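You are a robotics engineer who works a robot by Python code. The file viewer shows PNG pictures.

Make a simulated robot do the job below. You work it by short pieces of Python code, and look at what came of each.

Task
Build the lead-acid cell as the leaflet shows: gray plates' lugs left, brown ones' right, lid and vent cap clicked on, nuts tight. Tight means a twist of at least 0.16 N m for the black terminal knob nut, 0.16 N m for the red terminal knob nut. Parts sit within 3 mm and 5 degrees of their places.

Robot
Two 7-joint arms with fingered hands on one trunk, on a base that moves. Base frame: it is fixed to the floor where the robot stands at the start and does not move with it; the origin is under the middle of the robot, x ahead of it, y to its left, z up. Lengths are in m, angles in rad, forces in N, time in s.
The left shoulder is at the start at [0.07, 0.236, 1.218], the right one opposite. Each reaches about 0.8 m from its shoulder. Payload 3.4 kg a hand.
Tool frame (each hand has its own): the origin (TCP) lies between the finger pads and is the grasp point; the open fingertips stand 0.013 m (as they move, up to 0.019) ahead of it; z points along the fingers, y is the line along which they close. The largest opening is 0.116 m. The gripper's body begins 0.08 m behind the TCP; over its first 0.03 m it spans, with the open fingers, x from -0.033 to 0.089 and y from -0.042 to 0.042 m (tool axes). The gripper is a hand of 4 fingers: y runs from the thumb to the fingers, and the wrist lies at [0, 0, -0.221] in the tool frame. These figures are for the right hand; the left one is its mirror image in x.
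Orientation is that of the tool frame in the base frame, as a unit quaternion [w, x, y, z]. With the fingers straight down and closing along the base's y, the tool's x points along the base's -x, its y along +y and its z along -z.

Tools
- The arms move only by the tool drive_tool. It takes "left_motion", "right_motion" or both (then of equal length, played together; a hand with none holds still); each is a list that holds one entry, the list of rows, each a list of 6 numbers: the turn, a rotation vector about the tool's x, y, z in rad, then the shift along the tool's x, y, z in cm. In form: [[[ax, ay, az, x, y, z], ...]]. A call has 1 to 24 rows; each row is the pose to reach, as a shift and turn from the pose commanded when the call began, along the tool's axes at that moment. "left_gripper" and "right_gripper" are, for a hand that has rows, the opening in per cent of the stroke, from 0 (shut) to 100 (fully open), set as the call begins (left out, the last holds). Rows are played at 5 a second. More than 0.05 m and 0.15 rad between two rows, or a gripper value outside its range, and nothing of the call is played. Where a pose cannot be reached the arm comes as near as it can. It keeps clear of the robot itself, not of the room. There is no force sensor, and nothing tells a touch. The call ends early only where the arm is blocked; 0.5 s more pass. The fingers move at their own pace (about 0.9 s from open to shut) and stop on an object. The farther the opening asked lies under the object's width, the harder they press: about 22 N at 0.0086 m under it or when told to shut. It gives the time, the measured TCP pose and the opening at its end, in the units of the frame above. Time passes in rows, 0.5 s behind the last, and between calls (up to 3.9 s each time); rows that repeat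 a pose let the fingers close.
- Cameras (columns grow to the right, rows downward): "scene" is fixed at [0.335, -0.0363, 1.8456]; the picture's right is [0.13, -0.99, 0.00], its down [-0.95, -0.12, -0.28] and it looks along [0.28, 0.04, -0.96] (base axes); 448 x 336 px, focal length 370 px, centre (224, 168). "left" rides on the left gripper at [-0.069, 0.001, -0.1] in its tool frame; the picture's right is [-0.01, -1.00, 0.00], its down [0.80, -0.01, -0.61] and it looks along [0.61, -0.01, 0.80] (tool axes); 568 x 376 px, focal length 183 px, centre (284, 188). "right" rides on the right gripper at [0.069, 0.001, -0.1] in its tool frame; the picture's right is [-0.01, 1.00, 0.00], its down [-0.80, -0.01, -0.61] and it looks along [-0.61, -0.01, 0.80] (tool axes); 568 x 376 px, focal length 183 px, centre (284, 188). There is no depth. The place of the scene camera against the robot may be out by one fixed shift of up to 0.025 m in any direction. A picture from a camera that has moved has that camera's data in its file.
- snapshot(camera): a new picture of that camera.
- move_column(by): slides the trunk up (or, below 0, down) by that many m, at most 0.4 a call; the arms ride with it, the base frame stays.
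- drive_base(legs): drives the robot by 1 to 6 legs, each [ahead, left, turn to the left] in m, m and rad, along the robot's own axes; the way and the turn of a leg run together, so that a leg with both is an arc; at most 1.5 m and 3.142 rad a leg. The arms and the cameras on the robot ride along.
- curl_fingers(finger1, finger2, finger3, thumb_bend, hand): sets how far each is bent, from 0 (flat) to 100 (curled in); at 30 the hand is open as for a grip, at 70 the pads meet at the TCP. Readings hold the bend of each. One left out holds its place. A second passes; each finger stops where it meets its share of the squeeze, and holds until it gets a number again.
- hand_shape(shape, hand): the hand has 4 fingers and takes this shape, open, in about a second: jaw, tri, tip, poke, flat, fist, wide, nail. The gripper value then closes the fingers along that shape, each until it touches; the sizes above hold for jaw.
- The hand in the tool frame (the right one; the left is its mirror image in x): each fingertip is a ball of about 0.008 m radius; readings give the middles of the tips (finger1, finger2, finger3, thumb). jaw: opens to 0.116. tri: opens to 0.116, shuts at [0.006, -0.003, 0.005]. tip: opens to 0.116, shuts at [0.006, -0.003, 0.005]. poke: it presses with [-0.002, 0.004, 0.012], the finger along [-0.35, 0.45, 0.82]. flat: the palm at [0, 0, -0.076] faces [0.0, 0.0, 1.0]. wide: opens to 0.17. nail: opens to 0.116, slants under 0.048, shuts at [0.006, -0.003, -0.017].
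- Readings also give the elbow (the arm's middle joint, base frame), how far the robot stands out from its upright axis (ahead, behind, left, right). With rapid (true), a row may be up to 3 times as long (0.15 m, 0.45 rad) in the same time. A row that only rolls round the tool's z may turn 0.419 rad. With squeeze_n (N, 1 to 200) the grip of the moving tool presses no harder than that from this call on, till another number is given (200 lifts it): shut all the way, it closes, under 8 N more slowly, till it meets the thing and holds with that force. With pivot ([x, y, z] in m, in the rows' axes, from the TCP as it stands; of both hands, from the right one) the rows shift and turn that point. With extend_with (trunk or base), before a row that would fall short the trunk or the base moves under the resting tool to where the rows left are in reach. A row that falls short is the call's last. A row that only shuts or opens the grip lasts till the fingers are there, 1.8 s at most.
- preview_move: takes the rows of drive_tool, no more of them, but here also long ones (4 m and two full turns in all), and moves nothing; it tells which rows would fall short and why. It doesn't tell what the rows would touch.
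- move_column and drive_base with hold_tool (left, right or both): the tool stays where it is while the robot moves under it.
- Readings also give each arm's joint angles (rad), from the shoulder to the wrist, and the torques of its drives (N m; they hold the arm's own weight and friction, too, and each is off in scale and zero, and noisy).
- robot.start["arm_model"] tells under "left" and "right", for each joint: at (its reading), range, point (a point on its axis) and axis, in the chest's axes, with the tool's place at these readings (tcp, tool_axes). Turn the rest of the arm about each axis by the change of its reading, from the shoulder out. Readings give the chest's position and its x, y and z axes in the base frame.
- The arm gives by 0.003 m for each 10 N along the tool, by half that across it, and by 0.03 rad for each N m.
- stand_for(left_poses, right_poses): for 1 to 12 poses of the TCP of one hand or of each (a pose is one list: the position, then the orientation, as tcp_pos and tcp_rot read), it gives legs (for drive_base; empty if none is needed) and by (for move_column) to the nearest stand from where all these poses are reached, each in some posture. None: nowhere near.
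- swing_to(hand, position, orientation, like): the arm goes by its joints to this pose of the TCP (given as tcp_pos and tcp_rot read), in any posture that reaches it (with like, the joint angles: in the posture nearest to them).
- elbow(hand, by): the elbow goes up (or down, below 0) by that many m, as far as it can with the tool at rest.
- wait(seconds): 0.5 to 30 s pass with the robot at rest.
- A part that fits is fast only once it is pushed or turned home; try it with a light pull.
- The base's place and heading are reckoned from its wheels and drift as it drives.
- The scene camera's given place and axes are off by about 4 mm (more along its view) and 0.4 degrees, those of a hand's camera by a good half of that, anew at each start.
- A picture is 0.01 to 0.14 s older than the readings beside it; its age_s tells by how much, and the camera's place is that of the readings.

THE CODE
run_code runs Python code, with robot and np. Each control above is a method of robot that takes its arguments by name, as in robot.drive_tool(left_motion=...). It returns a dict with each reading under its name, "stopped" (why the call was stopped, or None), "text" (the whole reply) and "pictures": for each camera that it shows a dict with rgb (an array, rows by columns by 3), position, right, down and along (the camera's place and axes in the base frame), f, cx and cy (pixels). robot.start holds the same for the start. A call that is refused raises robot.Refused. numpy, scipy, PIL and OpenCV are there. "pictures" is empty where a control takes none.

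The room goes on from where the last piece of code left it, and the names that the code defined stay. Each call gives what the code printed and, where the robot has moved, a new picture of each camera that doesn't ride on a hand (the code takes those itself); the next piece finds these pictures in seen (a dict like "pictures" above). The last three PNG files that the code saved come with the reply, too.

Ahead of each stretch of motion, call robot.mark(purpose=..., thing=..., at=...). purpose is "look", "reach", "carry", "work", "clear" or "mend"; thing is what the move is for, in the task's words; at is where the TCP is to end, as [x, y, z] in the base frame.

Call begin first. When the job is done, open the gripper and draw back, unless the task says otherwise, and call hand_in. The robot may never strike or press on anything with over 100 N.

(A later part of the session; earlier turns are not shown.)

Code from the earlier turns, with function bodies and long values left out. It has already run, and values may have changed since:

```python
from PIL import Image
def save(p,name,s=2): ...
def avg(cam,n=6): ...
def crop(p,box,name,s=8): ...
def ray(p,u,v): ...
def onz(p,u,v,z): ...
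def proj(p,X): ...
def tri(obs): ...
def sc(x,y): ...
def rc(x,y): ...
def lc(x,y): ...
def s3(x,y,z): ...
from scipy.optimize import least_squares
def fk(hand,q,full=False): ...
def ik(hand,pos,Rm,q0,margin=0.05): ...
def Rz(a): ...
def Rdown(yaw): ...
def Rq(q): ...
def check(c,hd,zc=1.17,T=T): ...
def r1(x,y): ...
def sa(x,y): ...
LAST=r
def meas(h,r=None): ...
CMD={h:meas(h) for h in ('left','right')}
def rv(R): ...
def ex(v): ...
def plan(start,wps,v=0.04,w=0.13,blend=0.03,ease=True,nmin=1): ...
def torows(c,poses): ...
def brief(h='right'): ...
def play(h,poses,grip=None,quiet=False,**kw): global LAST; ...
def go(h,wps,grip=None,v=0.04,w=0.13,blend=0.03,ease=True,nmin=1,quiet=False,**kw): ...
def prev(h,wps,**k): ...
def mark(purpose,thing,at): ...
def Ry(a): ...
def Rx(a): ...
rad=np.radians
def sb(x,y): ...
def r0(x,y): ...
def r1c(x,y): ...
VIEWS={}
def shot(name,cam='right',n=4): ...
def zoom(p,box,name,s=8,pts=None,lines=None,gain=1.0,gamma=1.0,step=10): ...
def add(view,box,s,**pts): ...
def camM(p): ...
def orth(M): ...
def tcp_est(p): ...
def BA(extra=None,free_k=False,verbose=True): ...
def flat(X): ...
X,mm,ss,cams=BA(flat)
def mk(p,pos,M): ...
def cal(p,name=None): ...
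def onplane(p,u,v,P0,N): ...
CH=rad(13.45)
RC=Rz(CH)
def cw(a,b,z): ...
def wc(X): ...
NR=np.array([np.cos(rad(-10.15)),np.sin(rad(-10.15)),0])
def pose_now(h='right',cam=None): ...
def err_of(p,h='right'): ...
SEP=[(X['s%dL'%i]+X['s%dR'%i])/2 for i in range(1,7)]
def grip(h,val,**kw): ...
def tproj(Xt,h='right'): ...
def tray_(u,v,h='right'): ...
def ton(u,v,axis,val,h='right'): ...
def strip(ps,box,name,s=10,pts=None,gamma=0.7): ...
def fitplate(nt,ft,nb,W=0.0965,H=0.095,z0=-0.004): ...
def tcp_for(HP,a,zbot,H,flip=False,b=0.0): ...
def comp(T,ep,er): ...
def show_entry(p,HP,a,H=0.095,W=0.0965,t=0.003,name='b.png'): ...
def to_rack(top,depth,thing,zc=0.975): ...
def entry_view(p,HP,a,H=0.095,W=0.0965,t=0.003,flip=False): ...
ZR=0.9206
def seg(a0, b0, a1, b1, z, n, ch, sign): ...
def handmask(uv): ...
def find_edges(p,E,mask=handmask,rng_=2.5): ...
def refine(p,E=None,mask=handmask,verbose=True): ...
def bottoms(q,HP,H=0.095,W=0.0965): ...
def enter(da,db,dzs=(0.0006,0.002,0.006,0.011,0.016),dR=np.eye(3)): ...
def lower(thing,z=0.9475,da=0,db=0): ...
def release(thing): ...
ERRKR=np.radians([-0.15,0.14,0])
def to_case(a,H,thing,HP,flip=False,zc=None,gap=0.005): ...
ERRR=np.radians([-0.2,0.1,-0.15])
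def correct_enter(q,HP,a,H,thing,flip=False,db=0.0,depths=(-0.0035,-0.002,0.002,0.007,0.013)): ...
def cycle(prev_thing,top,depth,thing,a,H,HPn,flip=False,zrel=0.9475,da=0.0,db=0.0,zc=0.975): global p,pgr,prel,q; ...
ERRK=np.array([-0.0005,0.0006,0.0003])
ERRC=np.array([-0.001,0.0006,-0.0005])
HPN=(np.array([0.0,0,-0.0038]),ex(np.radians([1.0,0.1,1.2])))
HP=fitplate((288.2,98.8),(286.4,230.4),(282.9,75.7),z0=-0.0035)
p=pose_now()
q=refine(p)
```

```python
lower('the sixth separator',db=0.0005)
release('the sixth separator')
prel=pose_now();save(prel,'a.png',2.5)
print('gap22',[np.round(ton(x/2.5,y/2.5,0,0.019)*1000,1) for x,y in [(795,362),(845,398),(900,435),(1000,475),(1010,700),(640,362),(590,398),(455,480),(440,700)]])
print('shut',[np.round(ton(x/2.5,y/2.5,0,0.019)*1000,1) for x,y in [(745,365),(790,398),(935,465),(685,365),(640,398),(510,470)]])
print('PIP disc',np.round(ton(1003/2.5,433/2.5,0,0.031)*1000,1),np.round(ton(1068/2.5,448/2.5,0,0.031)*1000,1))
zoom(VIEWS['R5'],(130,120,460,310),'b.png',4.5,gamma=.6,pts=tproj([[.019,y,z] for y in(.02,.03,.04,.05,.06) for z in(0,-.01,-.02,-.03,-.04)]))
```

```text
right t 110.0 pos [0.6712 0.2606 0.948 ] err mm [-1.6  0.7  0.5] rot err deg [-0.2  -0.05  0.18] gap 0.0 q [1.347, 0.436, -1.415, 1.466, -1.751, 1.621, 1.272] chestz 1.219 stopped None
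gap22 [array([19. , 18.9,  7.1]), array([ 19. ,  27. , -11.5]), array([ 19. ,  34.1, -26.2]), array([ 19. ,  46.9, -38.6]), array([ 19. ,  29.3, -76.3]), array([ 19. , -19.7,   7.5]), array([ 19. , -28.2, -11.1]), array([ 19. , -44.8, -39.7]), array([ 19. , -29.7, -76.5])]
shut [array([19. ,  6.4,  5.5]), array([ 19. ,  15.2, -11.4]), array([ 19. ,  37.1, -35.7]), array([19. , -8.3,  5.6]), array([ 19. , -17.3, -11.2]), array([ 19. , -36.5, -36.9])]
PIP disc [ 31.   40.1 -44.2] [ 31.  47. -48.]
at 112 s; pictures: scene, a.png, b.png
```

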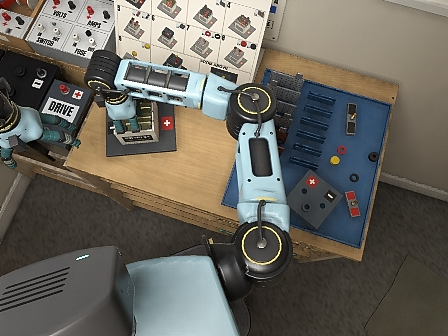

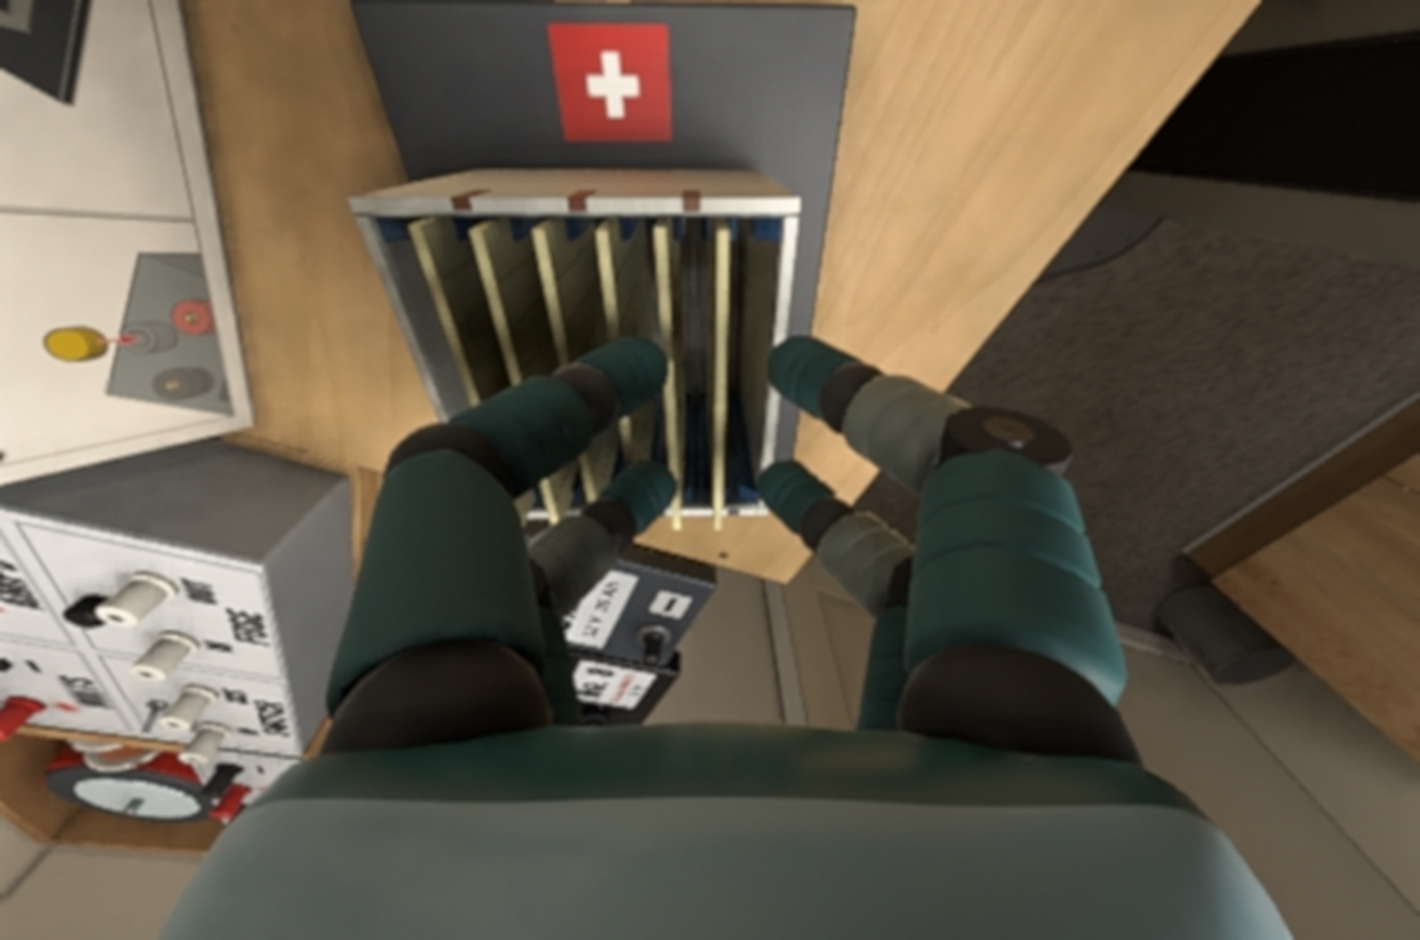

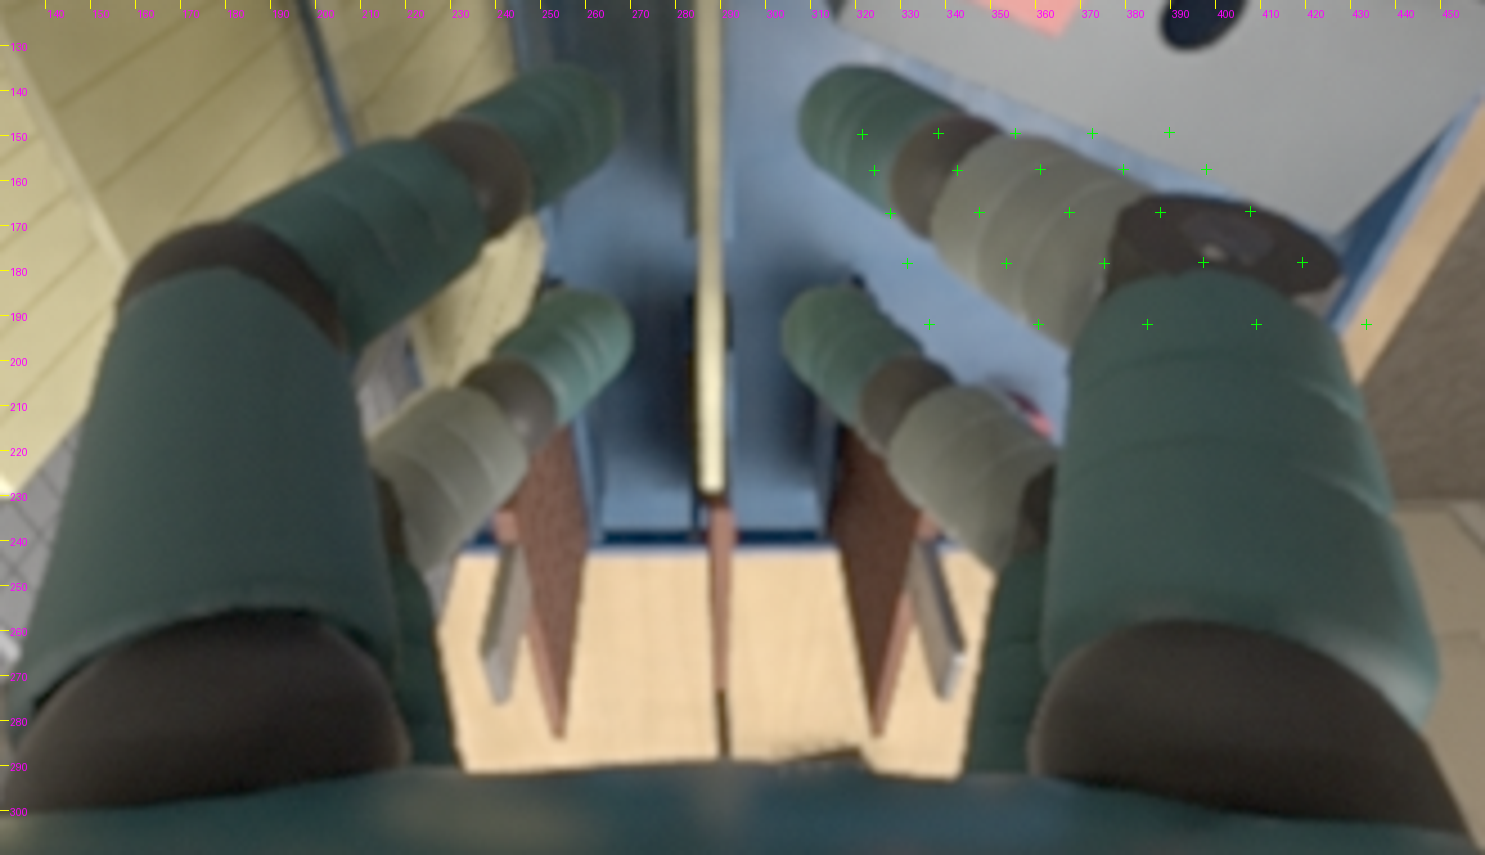

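```python
def yaw_of(R): return np.arctan2(-R[1,0],-R[0,0])%(2*np.pi)
def rack_path(top,depth,xoff,yaw,zc=0.985):
    Rg=Rdown(yaw);g=top+[0,0,-depth]-Rg[:,0]*xoff;G=comp((g,Rg),ERRK,ERRKR)
    p0,R0_=CMD['right'];y0=yaw_of(R0_)
    a=np.r_[p0[:2],zc];b=np.r_[G[0][:2],zc]
    wps=[(a,R0_,0.02)]+[(a+(b-a)*s+[0,0,0.008*np.sin(np.pi*s)],Rdown(y0+(yaw-y0)*s)) for s in(.33,.66)]+[(b,G[1]),(G[0],G[1],0.014)]
    return g,wps
def to_rack(top,depth,xoff,yaw,thing):
    g,wps=rack_path(top,depth,xoff,yaw);mark('reach',thing,g)
    return go('right',wps,v=0.045,w=0.145,blend=0.016),g
def to_case(a,H,thing,HP,gap=0.016):
    p0,R0_=CMD['right']
    T=comp(tcp_for(HP,a,ZR+gap,H),ERRC,ERRR)
    zc=0.966+H+HP[0][2]
    A=np.r_[p0[:2],zc];B=np.r_[T[0][:2],zc]
    mark('carry',thing,T[0])
    y0=yaw_of(R0_);y1=CH+np.pi/2
    wps=[(p0+[0,0,0.025],R0_,0.016),(A,R0_,0.04)]+[(A+(B-A)*s+[0,0,0.006*np.sin(np.pi*s)],Rdown(y0+(y1-y0)*s)) for s in(.33,.66)]+[(B,T[1]),(T[0],T[1],0.009)]
    return go('right',wps,v=0.045,w=0.145,blend=0.012)
PL={k:(X[k+'L']+X[k+'R'])/2 for k in('b1','b2','b3','g1')}
for i in(2,3,4): PL['g%d'%i]=np.r_[(SEP[i+1]+PL['g1']-SEP[2])[:2],0.911]
print(PL)
print('g4 top R from last rack picture',onz(pgr,(1193-795)/1.4,323/1.4,0.911),' lug',onz(pgr,(1193-795)/1.4,397/1.4,0.936))
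YN=rad(79.8);YF=rad(259.8)
g,wps=rack_path(PL['g4'],0.003,0.011,YF)
prev('right',wps,v=0.045,w=0.145,blend=0.016)
```

```text
{'b1': array([ 0.6334, -0.0881,  0.9109]), 'b2': array([ 0.6744, -0.096 ,  0.9109]), 'b3': array([ 0.718 , -0.1031,  0.9108]), 'g1': array([ 0.7593, -0.1104,  0.9109]), 'g2': array([ 0.8004, -0.1177,  0.911 ]), 'g3': array([ 0.8419, -0.1252,  0.911 ]), 'g4': array([ 0.8809, -0.1318,  0.911 ])}
g4 top R from last rack picture [ 0.8744 -0.1835  0.911 ]  lug [ 0.8825 -0.138   0.936 ]
24 every row is in reach
right fingertips at the last pose, as now bent (base frame): [[0.901, -0.128, 0.903], [0.894, -0.165, 0.903], [0.855, -0.158, 0.904], [0.862, -0.121, 0.904]]
at 112 s; pictures: scene
```

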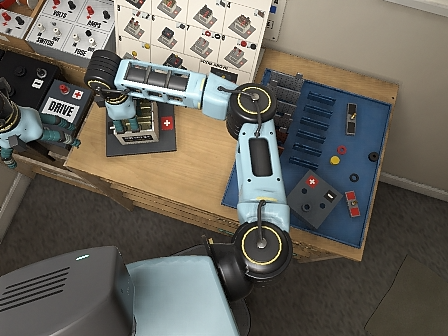

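```python
PL['g4']=PL['g4']+NR*0.002
ERRK=np.array([-0.0007,0.0,0.0005])
ok,g=to_rack(PL['g4'],0.003,0.011,YF,'the first gray plate')
pgr=pose_now();print(err_of(pgr),pgr['te'][0]-g);VIEWS['R6']=dict(VIEWS['tmp']);save(pgr,'a.png',2.5)
```

```text
right t 119.1 pos [ 0.8809 -0.1431  0.9084] err mm [-0.7 -0.2  0.9] rot err deg [-0.24  0.07 -0.03] gap 0.0239 q [1.237, 1.178, -1.379, 1.089, -1.63, 1.403, -2.553] chestz 1.2204 stopped None
(array([-0.0014,  0.0001,  0.0011]), array([-0.0043,  0.0016, -0.0005])) [-0.0007  0.0001  0.0006]
at 119 s; pictures: scene, a.png
```

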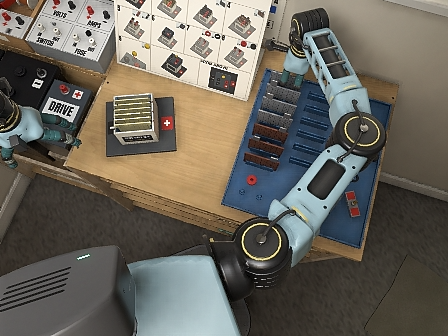

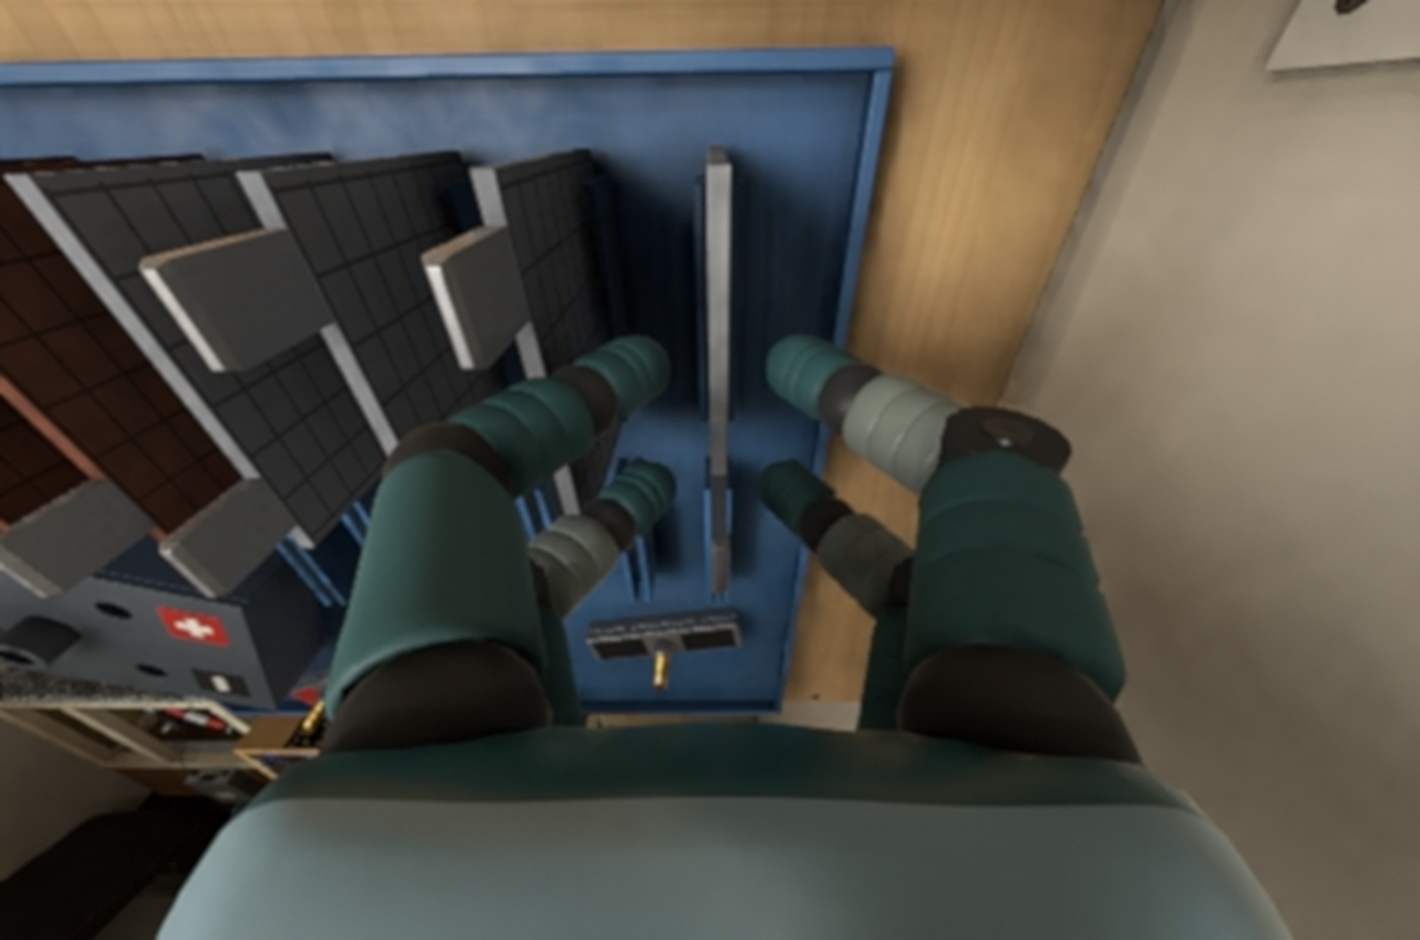

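```python
for k,(x,y) in dict(g1=(21,175),g2=(250,171),g3=(484,167),g4=(719,164)).items():
    Lc=onz(pgr,x/2.5,y/2.5,0.911);c=Lc-0.048*np.array([np.cos(YN),np.sin(YN),0]);print(k,c,np.round(Rz(rad(-10.2)).T@(c-PL[k])*1e3,1))
print('lug far top',ton(720/2.5,596/2.5,2,-0.028),'near top',ton(719/2.5,164/2.5,2,-0.0025),'lug near top',ton(720/2.5,543/2.5,2,-0.028))
mark('work','grip the first gray plate',CMD['right'][0])
grip('right',0)
HPL=0.0845
HPG=(np.array([0.011,0,-0.0035]),ex(np.radians([0.8,0,0.6])))
to_case(0.042,HPL,'the first gray plate',HPG)
p=pose_now();q=refine(p);print(bottoms(q,HPG,HPL),err_of(q),LAST['right_fingertips']);save(p,'a.png',2.5)
def entry_view(p,HP,a,box=(262,50,312,100)):
    zoom(p,box,'_a.png',18,gamma=0.6,step=5,pts=proj(p,[cw(a,-.049,ZR),cw(a,-.053,ZR),cw(a-.007,-.053,ZR),cw(a+.007,-.053,ZR)]))
    zoom(p,(267,150,307,262),'_b.png',8,gamma=0.6,step=5,pts=proj(p,[cw(a+d,.051,ZR) for d in(-.007,.007)]))
    A=Image.open('_a.png');Bb=Image.open('_b.png');o=Image.new('RGB',(A.width+Bb.width,max(A.height,Bb.height)));o.paste(A,(0,0));o.paste(Bb,(A.width,0))
    import os;os.remove('_a.png');os.remove('_b.png');o.save('e.png')
entry_view(q,HPG,0.042,(262,42,312,92))
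```

```text
g1 [ 0.7583 -0.1086  0.911 ] [-1.3  1.6  0.1]
g2 [ 0.7996 -0.1158  0.911 ] [-1.2  1.7  0. ]
g3 [ 0.8411 -0.123   0.911 ] [-1.2  2.   0. ]
g4 [ 0.8823 -0.1303  0.911 ] [-0.9  1.7  0. ]
lug far top [-0.0273  0.0002 -0.028 ] near top [ 0.0607 -0.0002 -0.0025] lug near top [-0.0084  0.0001 -0.028 ]
right t 121.4 pos [ 0.8813 -0.1426  0.9083] err mm [-0.3  0.3  0.8] rot err deg [-0.24  0.07 -0.03] gap 0.0023 q [1.237, 1.178, -1.379, 1.093, -1.632, 1.403, -2.55] chestz 1.2204 stopped None
right t 128.6 pos [0.7435 0.2877 1.0195] err mm [-0.7 -1.2  1.4] rot err deg [-0.25 -0.05  0.18] gap 0.0023 q [1.513, 0.257, -1.377, 1.023, -1.705, 1.698, 1.007] chestz 1.2188 stopped None
refine n 69 dx mm [-1.    0.61 -0.76] deg [-0.07 -0.03  0.16] rms px 0.34
[array([ 42.5, -49.1, 936.5]), array([ 41.7,  47.4, 936.4]), array([  42.3,  -49. , 1021. ]), array([  41.5,   47.5, 1020.9])] (array([-0.001 , -0.0002, -0.0007]), array([-0.004 , -0.0012,  0.0056])) [[0.0194, 0.0063, 0.004], [-0.0194, 0.0059, 0.0045], [-0.0198, -0.0082, 0.0038], [0.0188, -0.0088, 0.0038]]
at 129 s; pictures: scene, a.png, e.png
```

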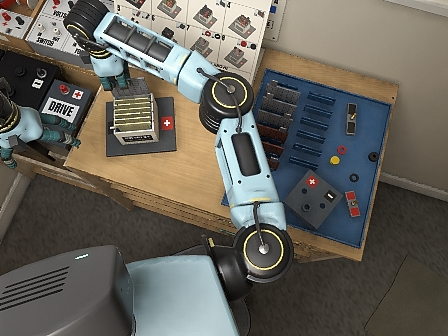

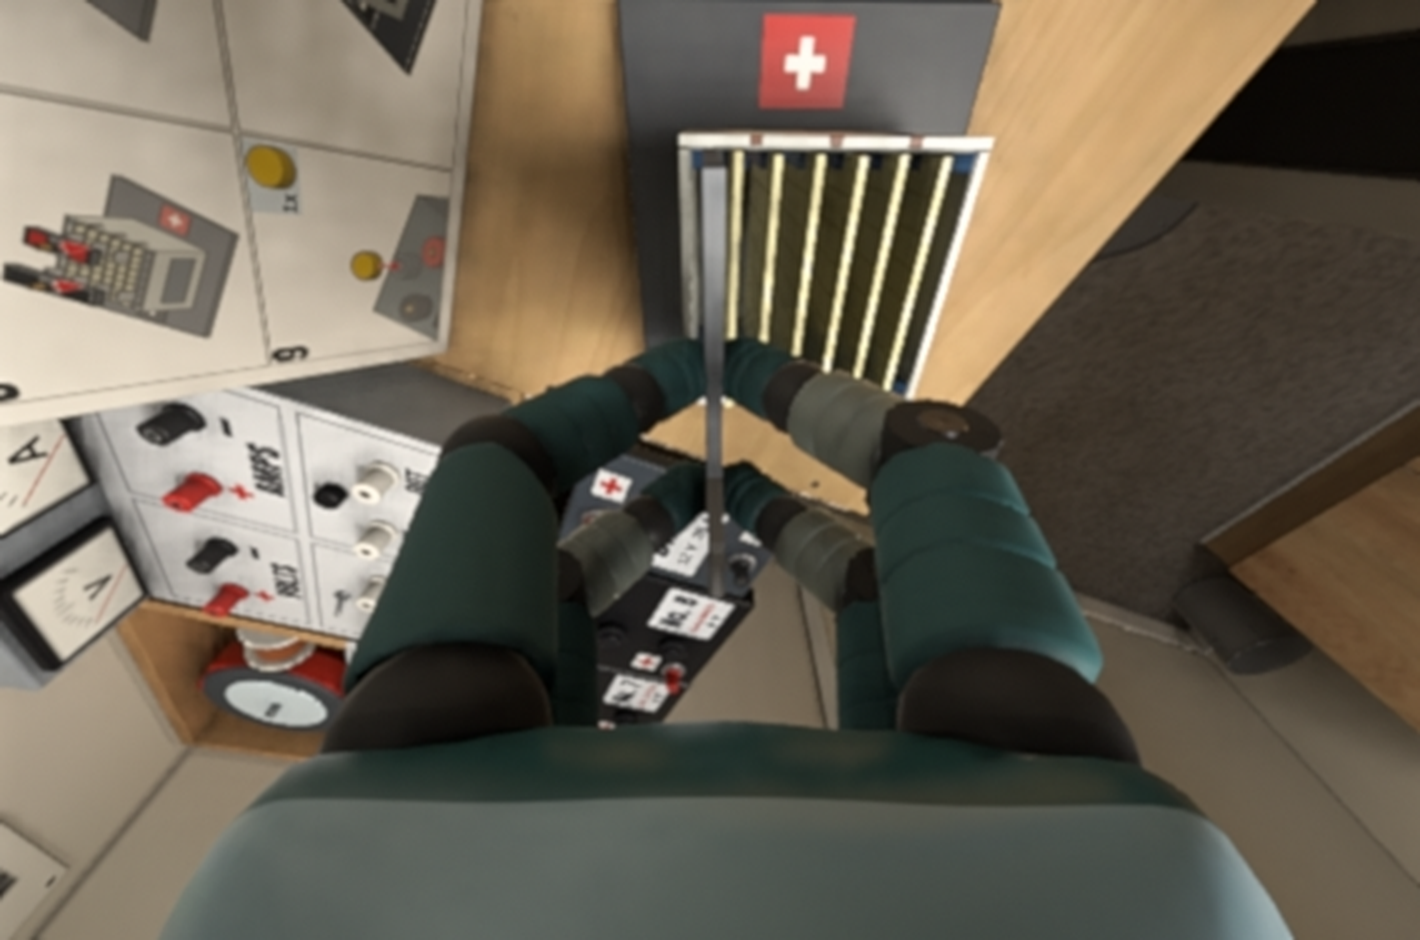

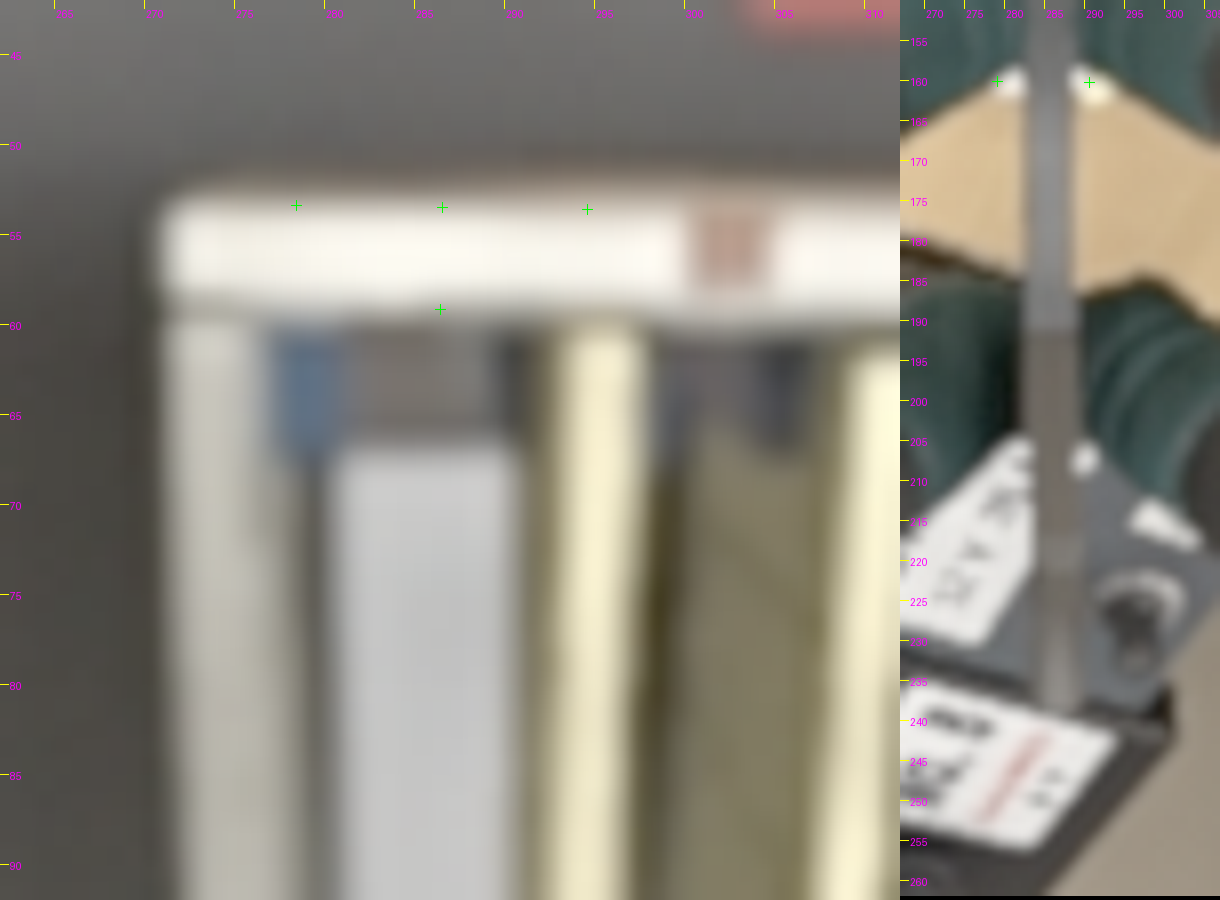

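```python
def enh(p,box,lo,hi,s=20,pts=None):
    a=np.clip((np.array(p['rgb'])-lo)/(hi-lo),0,1)*255
    zoom(dict(rgb=a),box,'_t.png',s,step=5,pts=pts);im=Image.open('_t.png').copy()
    import os;os.remove('_t.png');return im
def hcat(ims,name):
    o=Image.new('RGB',(sum(i.width for i in ims),max(i.height for i in ims)));x=0
    for i in ims:o.paste(i,(x,0));x+=i.width
    o.save(name)
pp,_=avg('right',10)
hcat([enh(pgr,(274,50,300,76),10,170,26),enh(pp,(274,50,300,76),20,130,26)],'a.png')
hcat([enh(pgr,(272,180,302,248),10,150,14),enh(pp,(272,180,302,248),10,170,14)],'b.png')
print(np.round(pp['rgb'][56:70,279:293].mean(2)).astype(int))
```

```text
[[238 240 242 243 244 244 244 243 243 243 240 238 238 238]
 [229 231 234 236 238 238 234 233 231 231 228 226 225 226]
 [192 194 192 194 199 197 187 180 179 178 175 173 172 176]
 [137 134 123 119 123 121 113 113 116 115 110 106 106 112]
 [ 85  83  73  68  68  67  68  75  81  78  64  54  57  71]
 [ 65  65  66  66  64  64  65  68  73  69  47  31  39  63]
 [ 67  67  70  70  68  67  67  70  74  71  49  31  40  65]
 [ 67  68  71  71  69  68  69  71  73  70  51  34  41  65]
 [ 68  68  69  68  67  67  66  67  68  66  50  35  41  66]
 [ 67  66  67  66  64  64  63  63  64  62  53  37  42  69]
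 [ 61  67  79  85  85  84  85  86  86  89  82  55  46  74]
 [ 53  77 115 132 134 134 135 135 137 140 131  88  58  76]
 [ 50  90 144 167 170 169 170 170 171 174 161 111  69  77]
 [ 50  93 150 174 176 176 175 176 176 178 166 115  72  77]]
at 129 s; pictures: a.png, b.png
```

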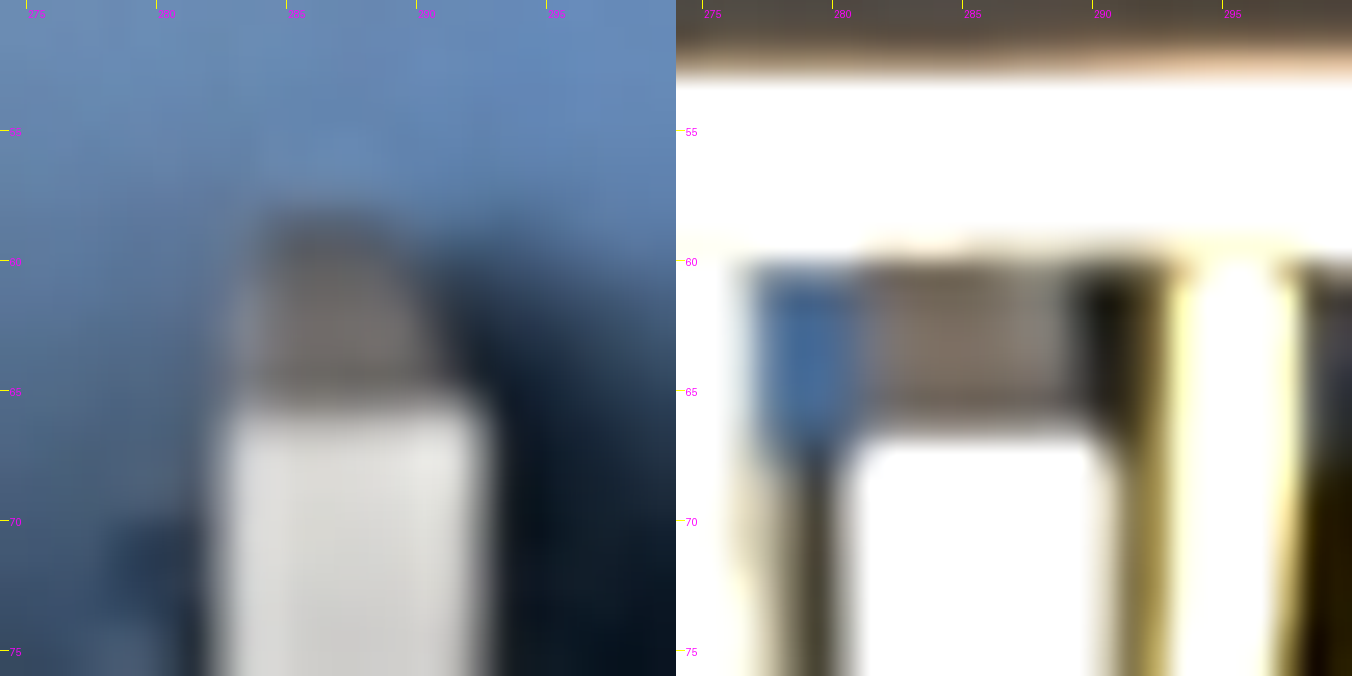

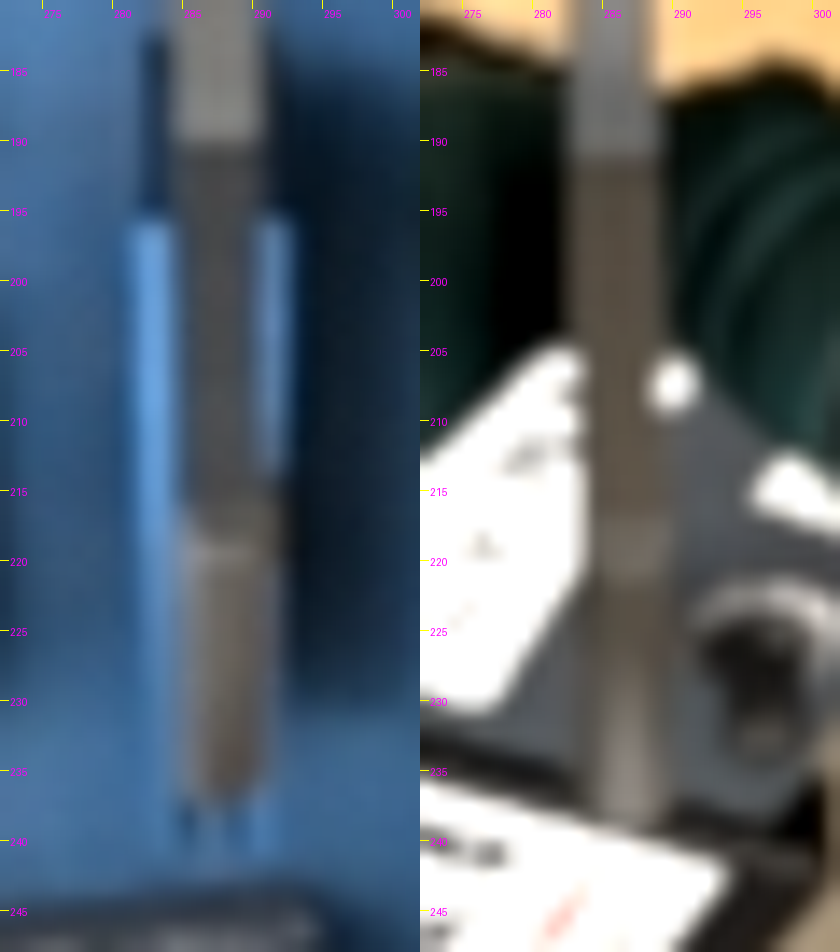

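```python
PM=dict(nt=[.048,0,0],nb=[.048,0,HPL],ft=[-.048,0,0],lb=[-.020,0,0],lt=[-.038,0,-.025])
SG=dict(nt=[.25,.25],nb=[.35,.5],ft=[.25,.3],lb=[.25,.4],lt=[.4,2.0])
def fitp(z0=-0.003,**ob):
    P=np.array([PM[k] for k in ob]);U=np.array(list(ob.values()));Sg=np.array([SG[k] for k in ob])
    def f(x): return np.r_[((tproj(x[:3]+P@ex(x[3:]).T)-U)/Sg).ravel(),(x[2]-z0)/0.0015,x[4]/0.015]
    s=least_squares(f,[0,0,z0,0,0,0],x_scale=1e-3);x=s.x
    print('top mm',np.round(x[:3]*1000,2),'rot deg',np.round(np.degrees(x[3:]),2),'res',np.round(s.fun,1))
    return x[:3],ex(x[3:])
fitp(z0=-0.0025,nt=(287.6,65.7),nb=(286.6,57.8),lb=(287.5,190.1),lt=(288,237.7))
HP=fitp(nt=(285.6,66.9),nb=(283.9,59.6),lb=(285.7,191.3),lt=(286.6,238.7))
print(bottoms(q,HP,HPL,.096))
def approach(q,HP,a,thing,gap=0.003,db=0.0):
    ep,er=err_of(q);T=comp(tcp_for(HP,a,ZR+gap,HPL,b=db),ep,er);c=CMD['right']
    print('shift mm',np.round(RC.T@(T[0]-c[0])*1e3,1),'turn',np.round(np.degrees(RC.T@rv(T[1]@c[1].T)),2))
    dz=c[0][2]-T[0][2]
    mark('carry',thing,T[0])
    return play('right',[(T[0]+[0,0,dz*s],T[1]) for s in(0.88,0.55,0.2,0)])
approach(q,HP,0.042,'the first gray plate')
p=cal(shot('tmp','right',8));q=refine(p);print(bottoms(q,HP,HPL,.096),err_of(q));entry_view(q,HP,0.042,(262,42,312,92))
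hcat([enh(p,(274,50,300,76),20,130,26)],'a.png')
```

```text
top mm [12.77 -0.07 -4.64] rot deg [ 0.07 -0.06 -0.18] res [ 0.   0.1 -0.1  0.1  0.2 -0.6 -0.2  0.4 -1.4 -0.1]
top mm [12.35 -1.15 -5.18] rot deg [ 0.96 -0.53  0.08] res [ 0.   0.2 -0.1 -0.1  0.2 -0.6 -0.3  0.6 -1.5 -0.6]
[array([ 44.4, -49.4, 937.7]), array([ 42.7,  46.6, 938.5]), array([  43.9,  -50.1, 1022.2]), array([  42.3,   45.9, 1023. ])]
shift mm [ -0.9   2.  -14.6] turn [-0.46  0.31 -0.98]
right t 129.9 pos [0.7419 0.2898 1.003 ] err mm [-1.  -0.9 -0.5] rot err deg [-0.29  0.33  0.27] gap 0.0023 q [1.491, 0.243, -1.389, 1.005, -1.712, 1.682, 1.021] chestz 1.2188 stopped None
refine n 65 dx mm [-1.16  0.08 -0.93] deg [ 0.   -0.02  0.12] rms px 0.21
[array([ 40.7, -48. , 923.1]), array([ 40.7,  48. , 923.2]), array([  41.2,  -48.1, 1007.6]), array([  41.2,   47.9, 1007.7])] (array([-0.0018, -0.0004, -0.0011]), array([-0.0045,  0.0052,  0.0059]))
at 130 s; pictures: scene, e.png, a.png
```

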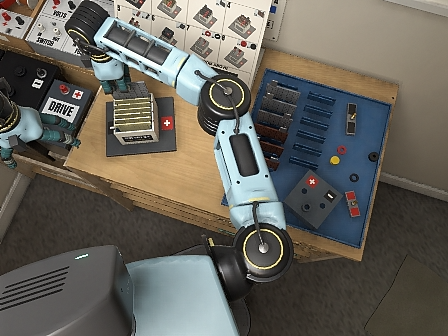

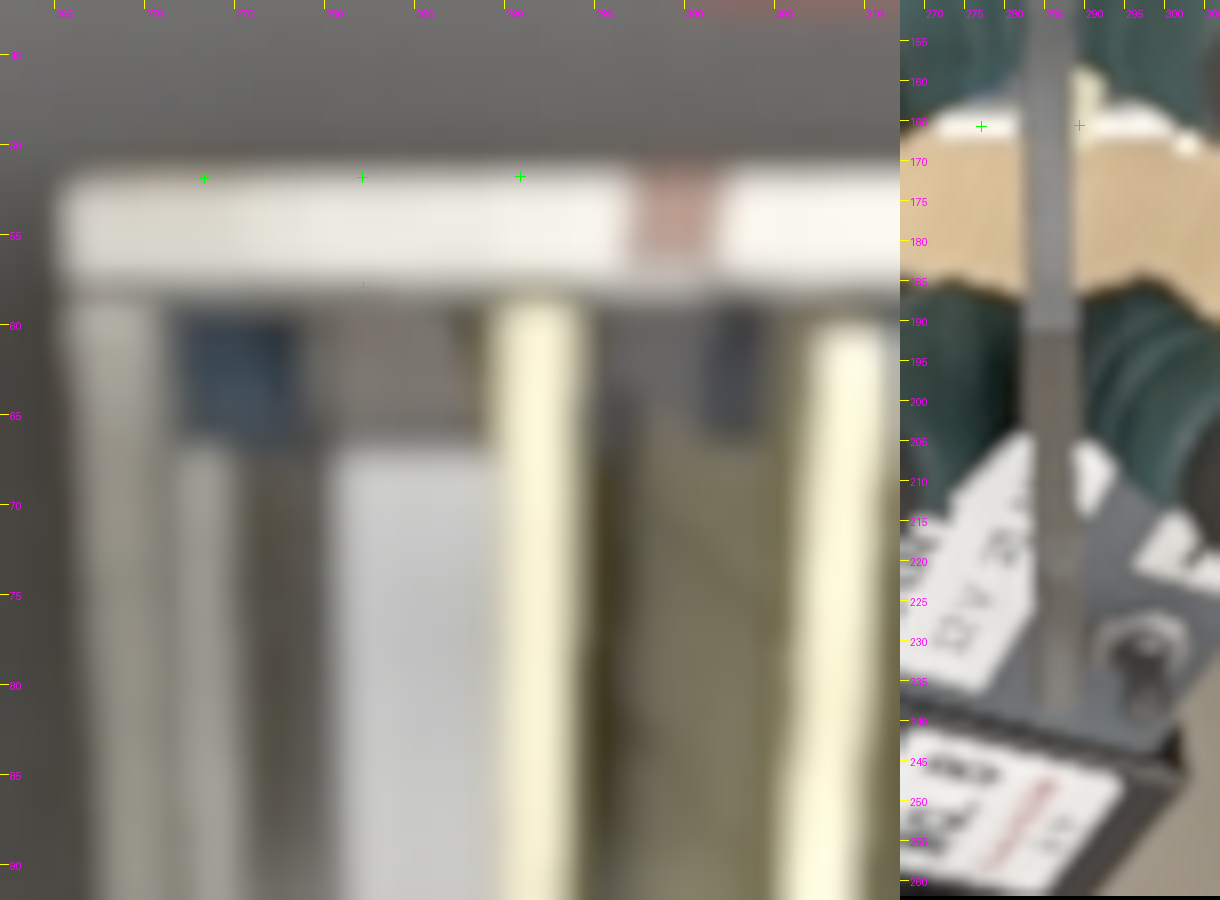

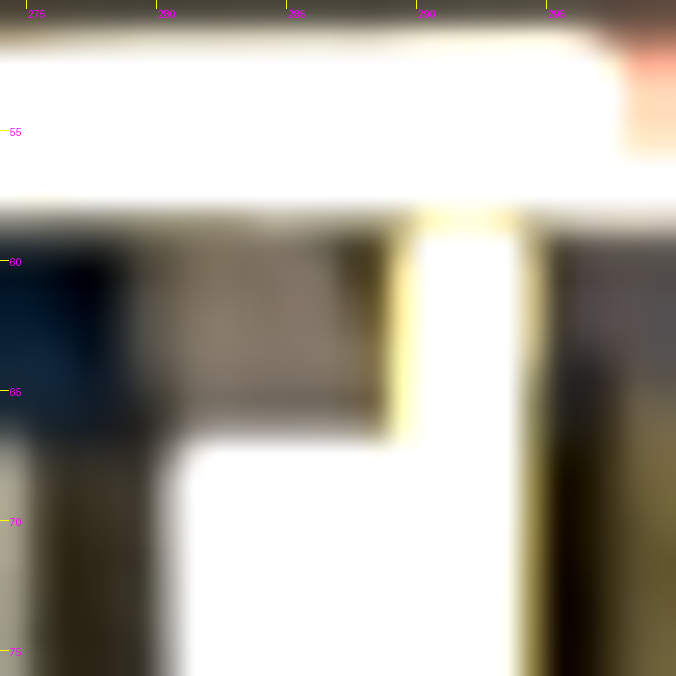

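```python
mark('carry','the first gray plate',CMD['right'][0]-[0,0,0.016])
enter(0.0010,0.0,dzs=(0.0008,0.003,0.007,0.012,0.016))
p=pose_now();q=refine(p);print(bottoms(q,HP,HPL,.096),err_of(q));entry_view(q,HP,0.042,(262,42,312,92))
```

```text
right t 131.2 pos [0.7425 0.2898 0.9869] err mm [-1.4 -1.1 -0.6] rot err deg [-0.29  0.33  0.27] gap 0.0023 q [1.466, 0.243, -1.4, 1.0, -1.723, 1.655, 1.016] chestz 1.2188 stopped None
refine n 64 dx mm [-1.44 -0.38 -0.  ] deg [-0.    0.05  0.17] rms px 0.36
[array([ 41.5, -48.3, 907.4]), array([ 41.5,  47.7, 907.6]), array([ 42.1, -48.4, 991.9]), array([ 42.1,  47.6, 992.1])] (array([-0.0019, -0.0008, -0.0007]), array([-0.0042,  0.0058,  0.0059]))
at 131 s; pictures: scene, e.png
```

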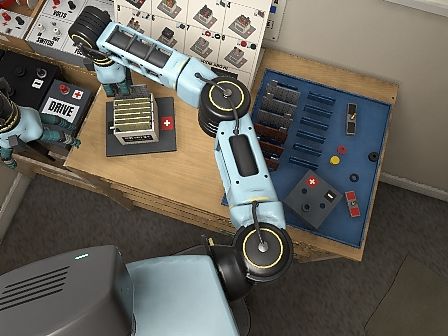

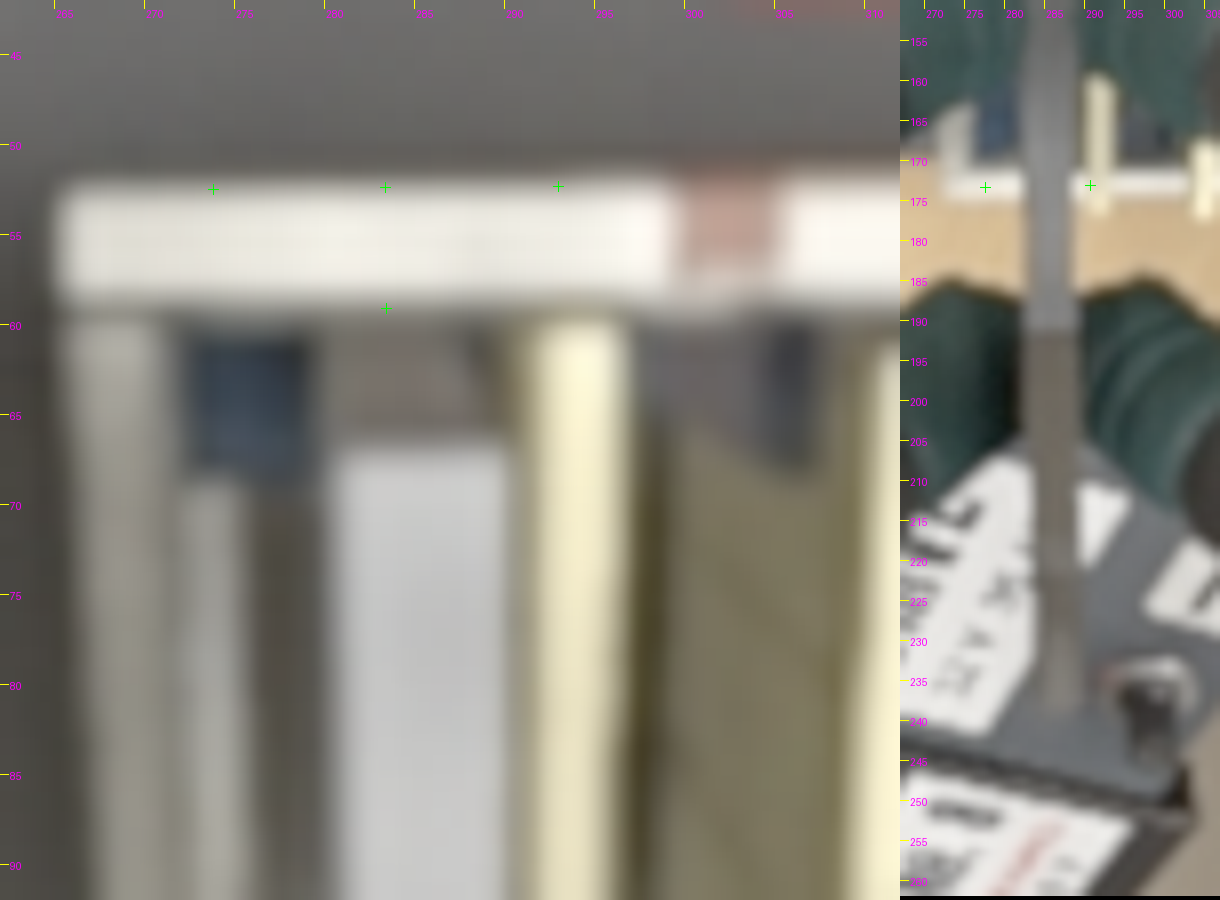

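```python
def release(thing,val=20):
    p0,R0_=CMD['right'];mark('clear',thing,p0+[0,0,0.004])
    return play('right',[(p0,R0_),(p0+[0,0,0.004],R0_)],grip=val,quiet=True)
lower('the first gray plate',z=0.948)
release('the first gray plate')
prel=pose_now();save(prel,'a.png',2.5)
```

```text
right t 132.7 pos [0.7424 0.2908 0.9468] err mm [-1.5 -0.1 -1.2] rot err deg [-0.22  0.42  0.27] gap 0.0024 q [1.407, 0.23, -1.428, 0.974, -1.749, 1.585, 1.004] chestz 1.2188 stopped None
at 134 s; pictures: scene, a.png
```

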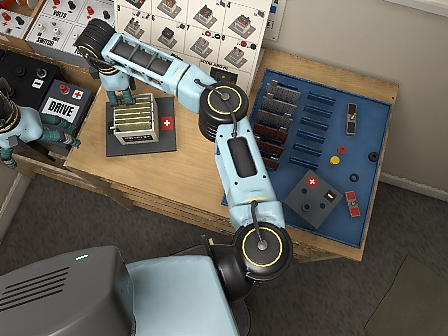

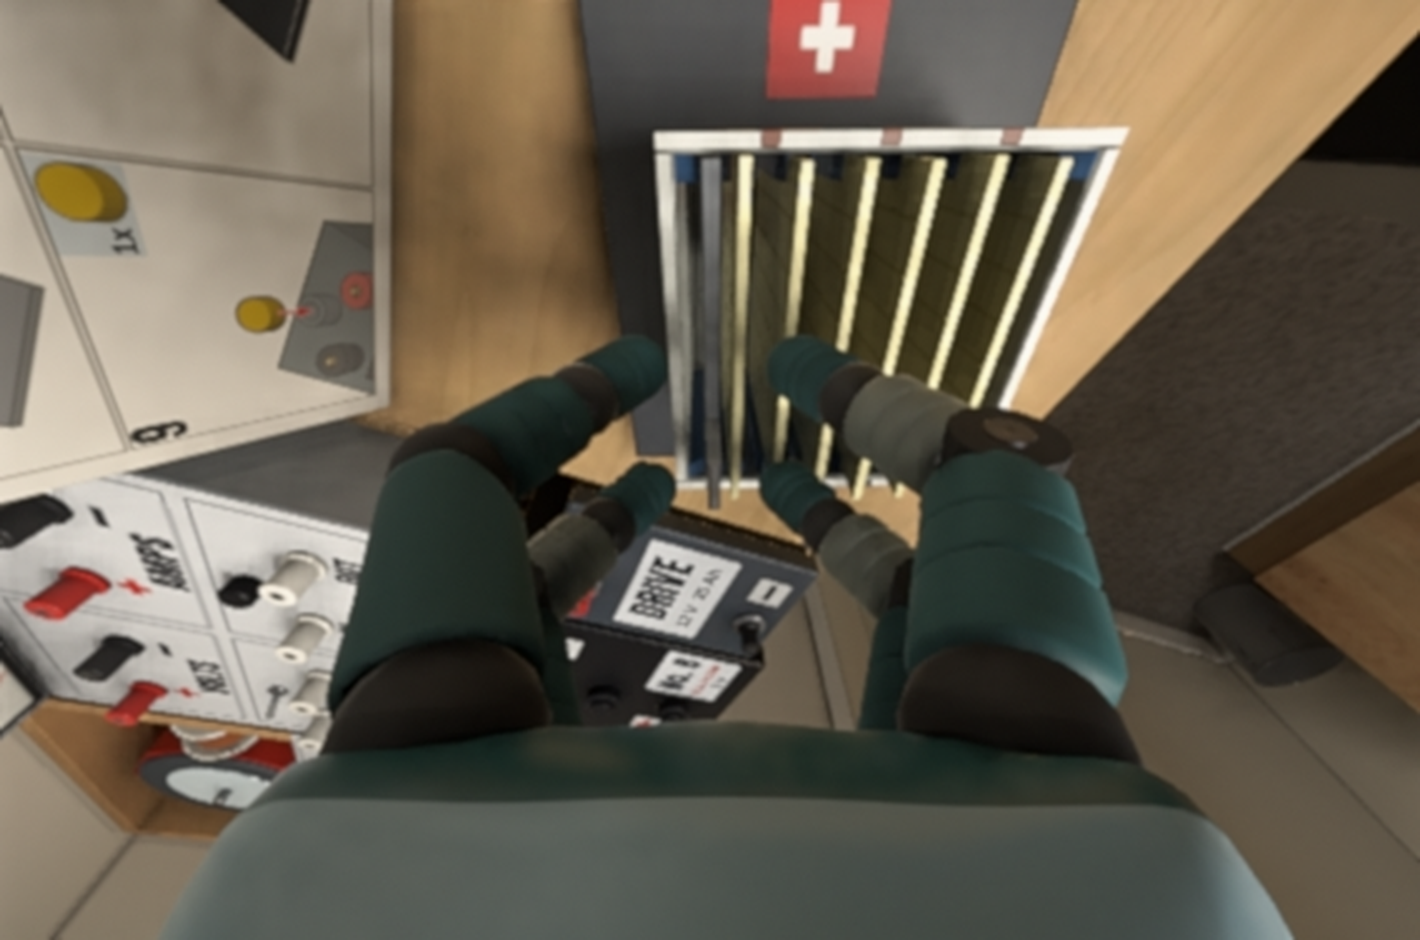

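```python
q=refine(prel);print('lug far top',wc(onplane(q,714/2.5,508/2.5,cw(0,.038,0),RC[:,1])))
ERRC=np.array([-0.0014,0.0,-0.0006]);ERRR=np.radians([-0.2,0.25,0.1])
def fetch(top,xoff,yaw,thing,a,HPn,depth=0.003):
    global pgr,p,q
    ok,g=to_rack(top,depth,xoff,yaw,thing)
    if not ok:return
    pgr=pose_now();e=pgr['te'][0]-g;print('grasp off mm',np.round(e*1e3,1))
    save(pgr,'a.png',2)
    if np.abs(e).max()>0.003: print('too far off');return
    mark('work','grip '+thing,CMD['right'][0])
    if not grip('right',0,quiet=True):return
    if not to_case(a,HPL,thing,HPn):return
    p=cal(shot('tmp','right',8));q=refine(p);print(bottoms(q,HPn,HPL,.096),err_of(q))
    box=(262,42,312,92) if xoff>0 else (262,72,312,122)
    entry_view(q,HPn,a,box)
    b2=(272,box[1]+4,302,box[3]-2)
    hcat([enh(pgr,b2,10,170,18),enh(p,b2,20,130,18),enh(pgr,(274,200,300,264),10,170,12),enh(p,(274,200,300,264),10,170,12)],'b.png')
HPA=(np.array([-0.011,-0.0007,-0.004]),ex(np.radians([0.9,0,0.2])))
fetch(PL['g3'],-0.011,YN,'the second gray plate',0.014,HPA)
```

```text
refine n 52 dx mm [-0.54  0.16 -0.  ] deg [ 0.07 -0.09  0.25] rms px 0.24
lug far top [0.0419 0.038  0.9482]
right t 139.4 pos [ 0.8398 -0.1349  0.9086] err mm [-0.9  1.1  1.1] rot err deg [-0.15  0.14  0.22] gap 0.024 q [1.161, 1.319, -1.333, 1.374, -1.639, 1.391, 0.73] chestz 1.2188 stopped None
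grasp off mm [0.5 1.2 0.4]
right t 145.5 pos [0.7214 0.2626 1.0189] err mm [-0.6  1.1  1.2] rot err deg [-0.25  0.16  0.1 ] gap 0.0013 q [1.477, 0.393, -1.351, 1.276, -1.698, 1.726, 1.131] chestz 1.2194 stopped None
refine n 88 dx mm [-0.46 -0.2  -0.56] deg [-0.04 -0.    0.02] rms px 0.13
[array([ 15.1, -47.9, 937.2]), array([ 15. ,  48.1, 937. ]), array([  15. ,  -47.7, 1021.7]), array([  14.9,   48.3, 1021.5])] (array([-0.0005,  0.0005, -0.    ]), array([-0.0053,  0.0026,  0.0028]))
at 146 s; pictures: scene, a.png, e.png, b.png
```

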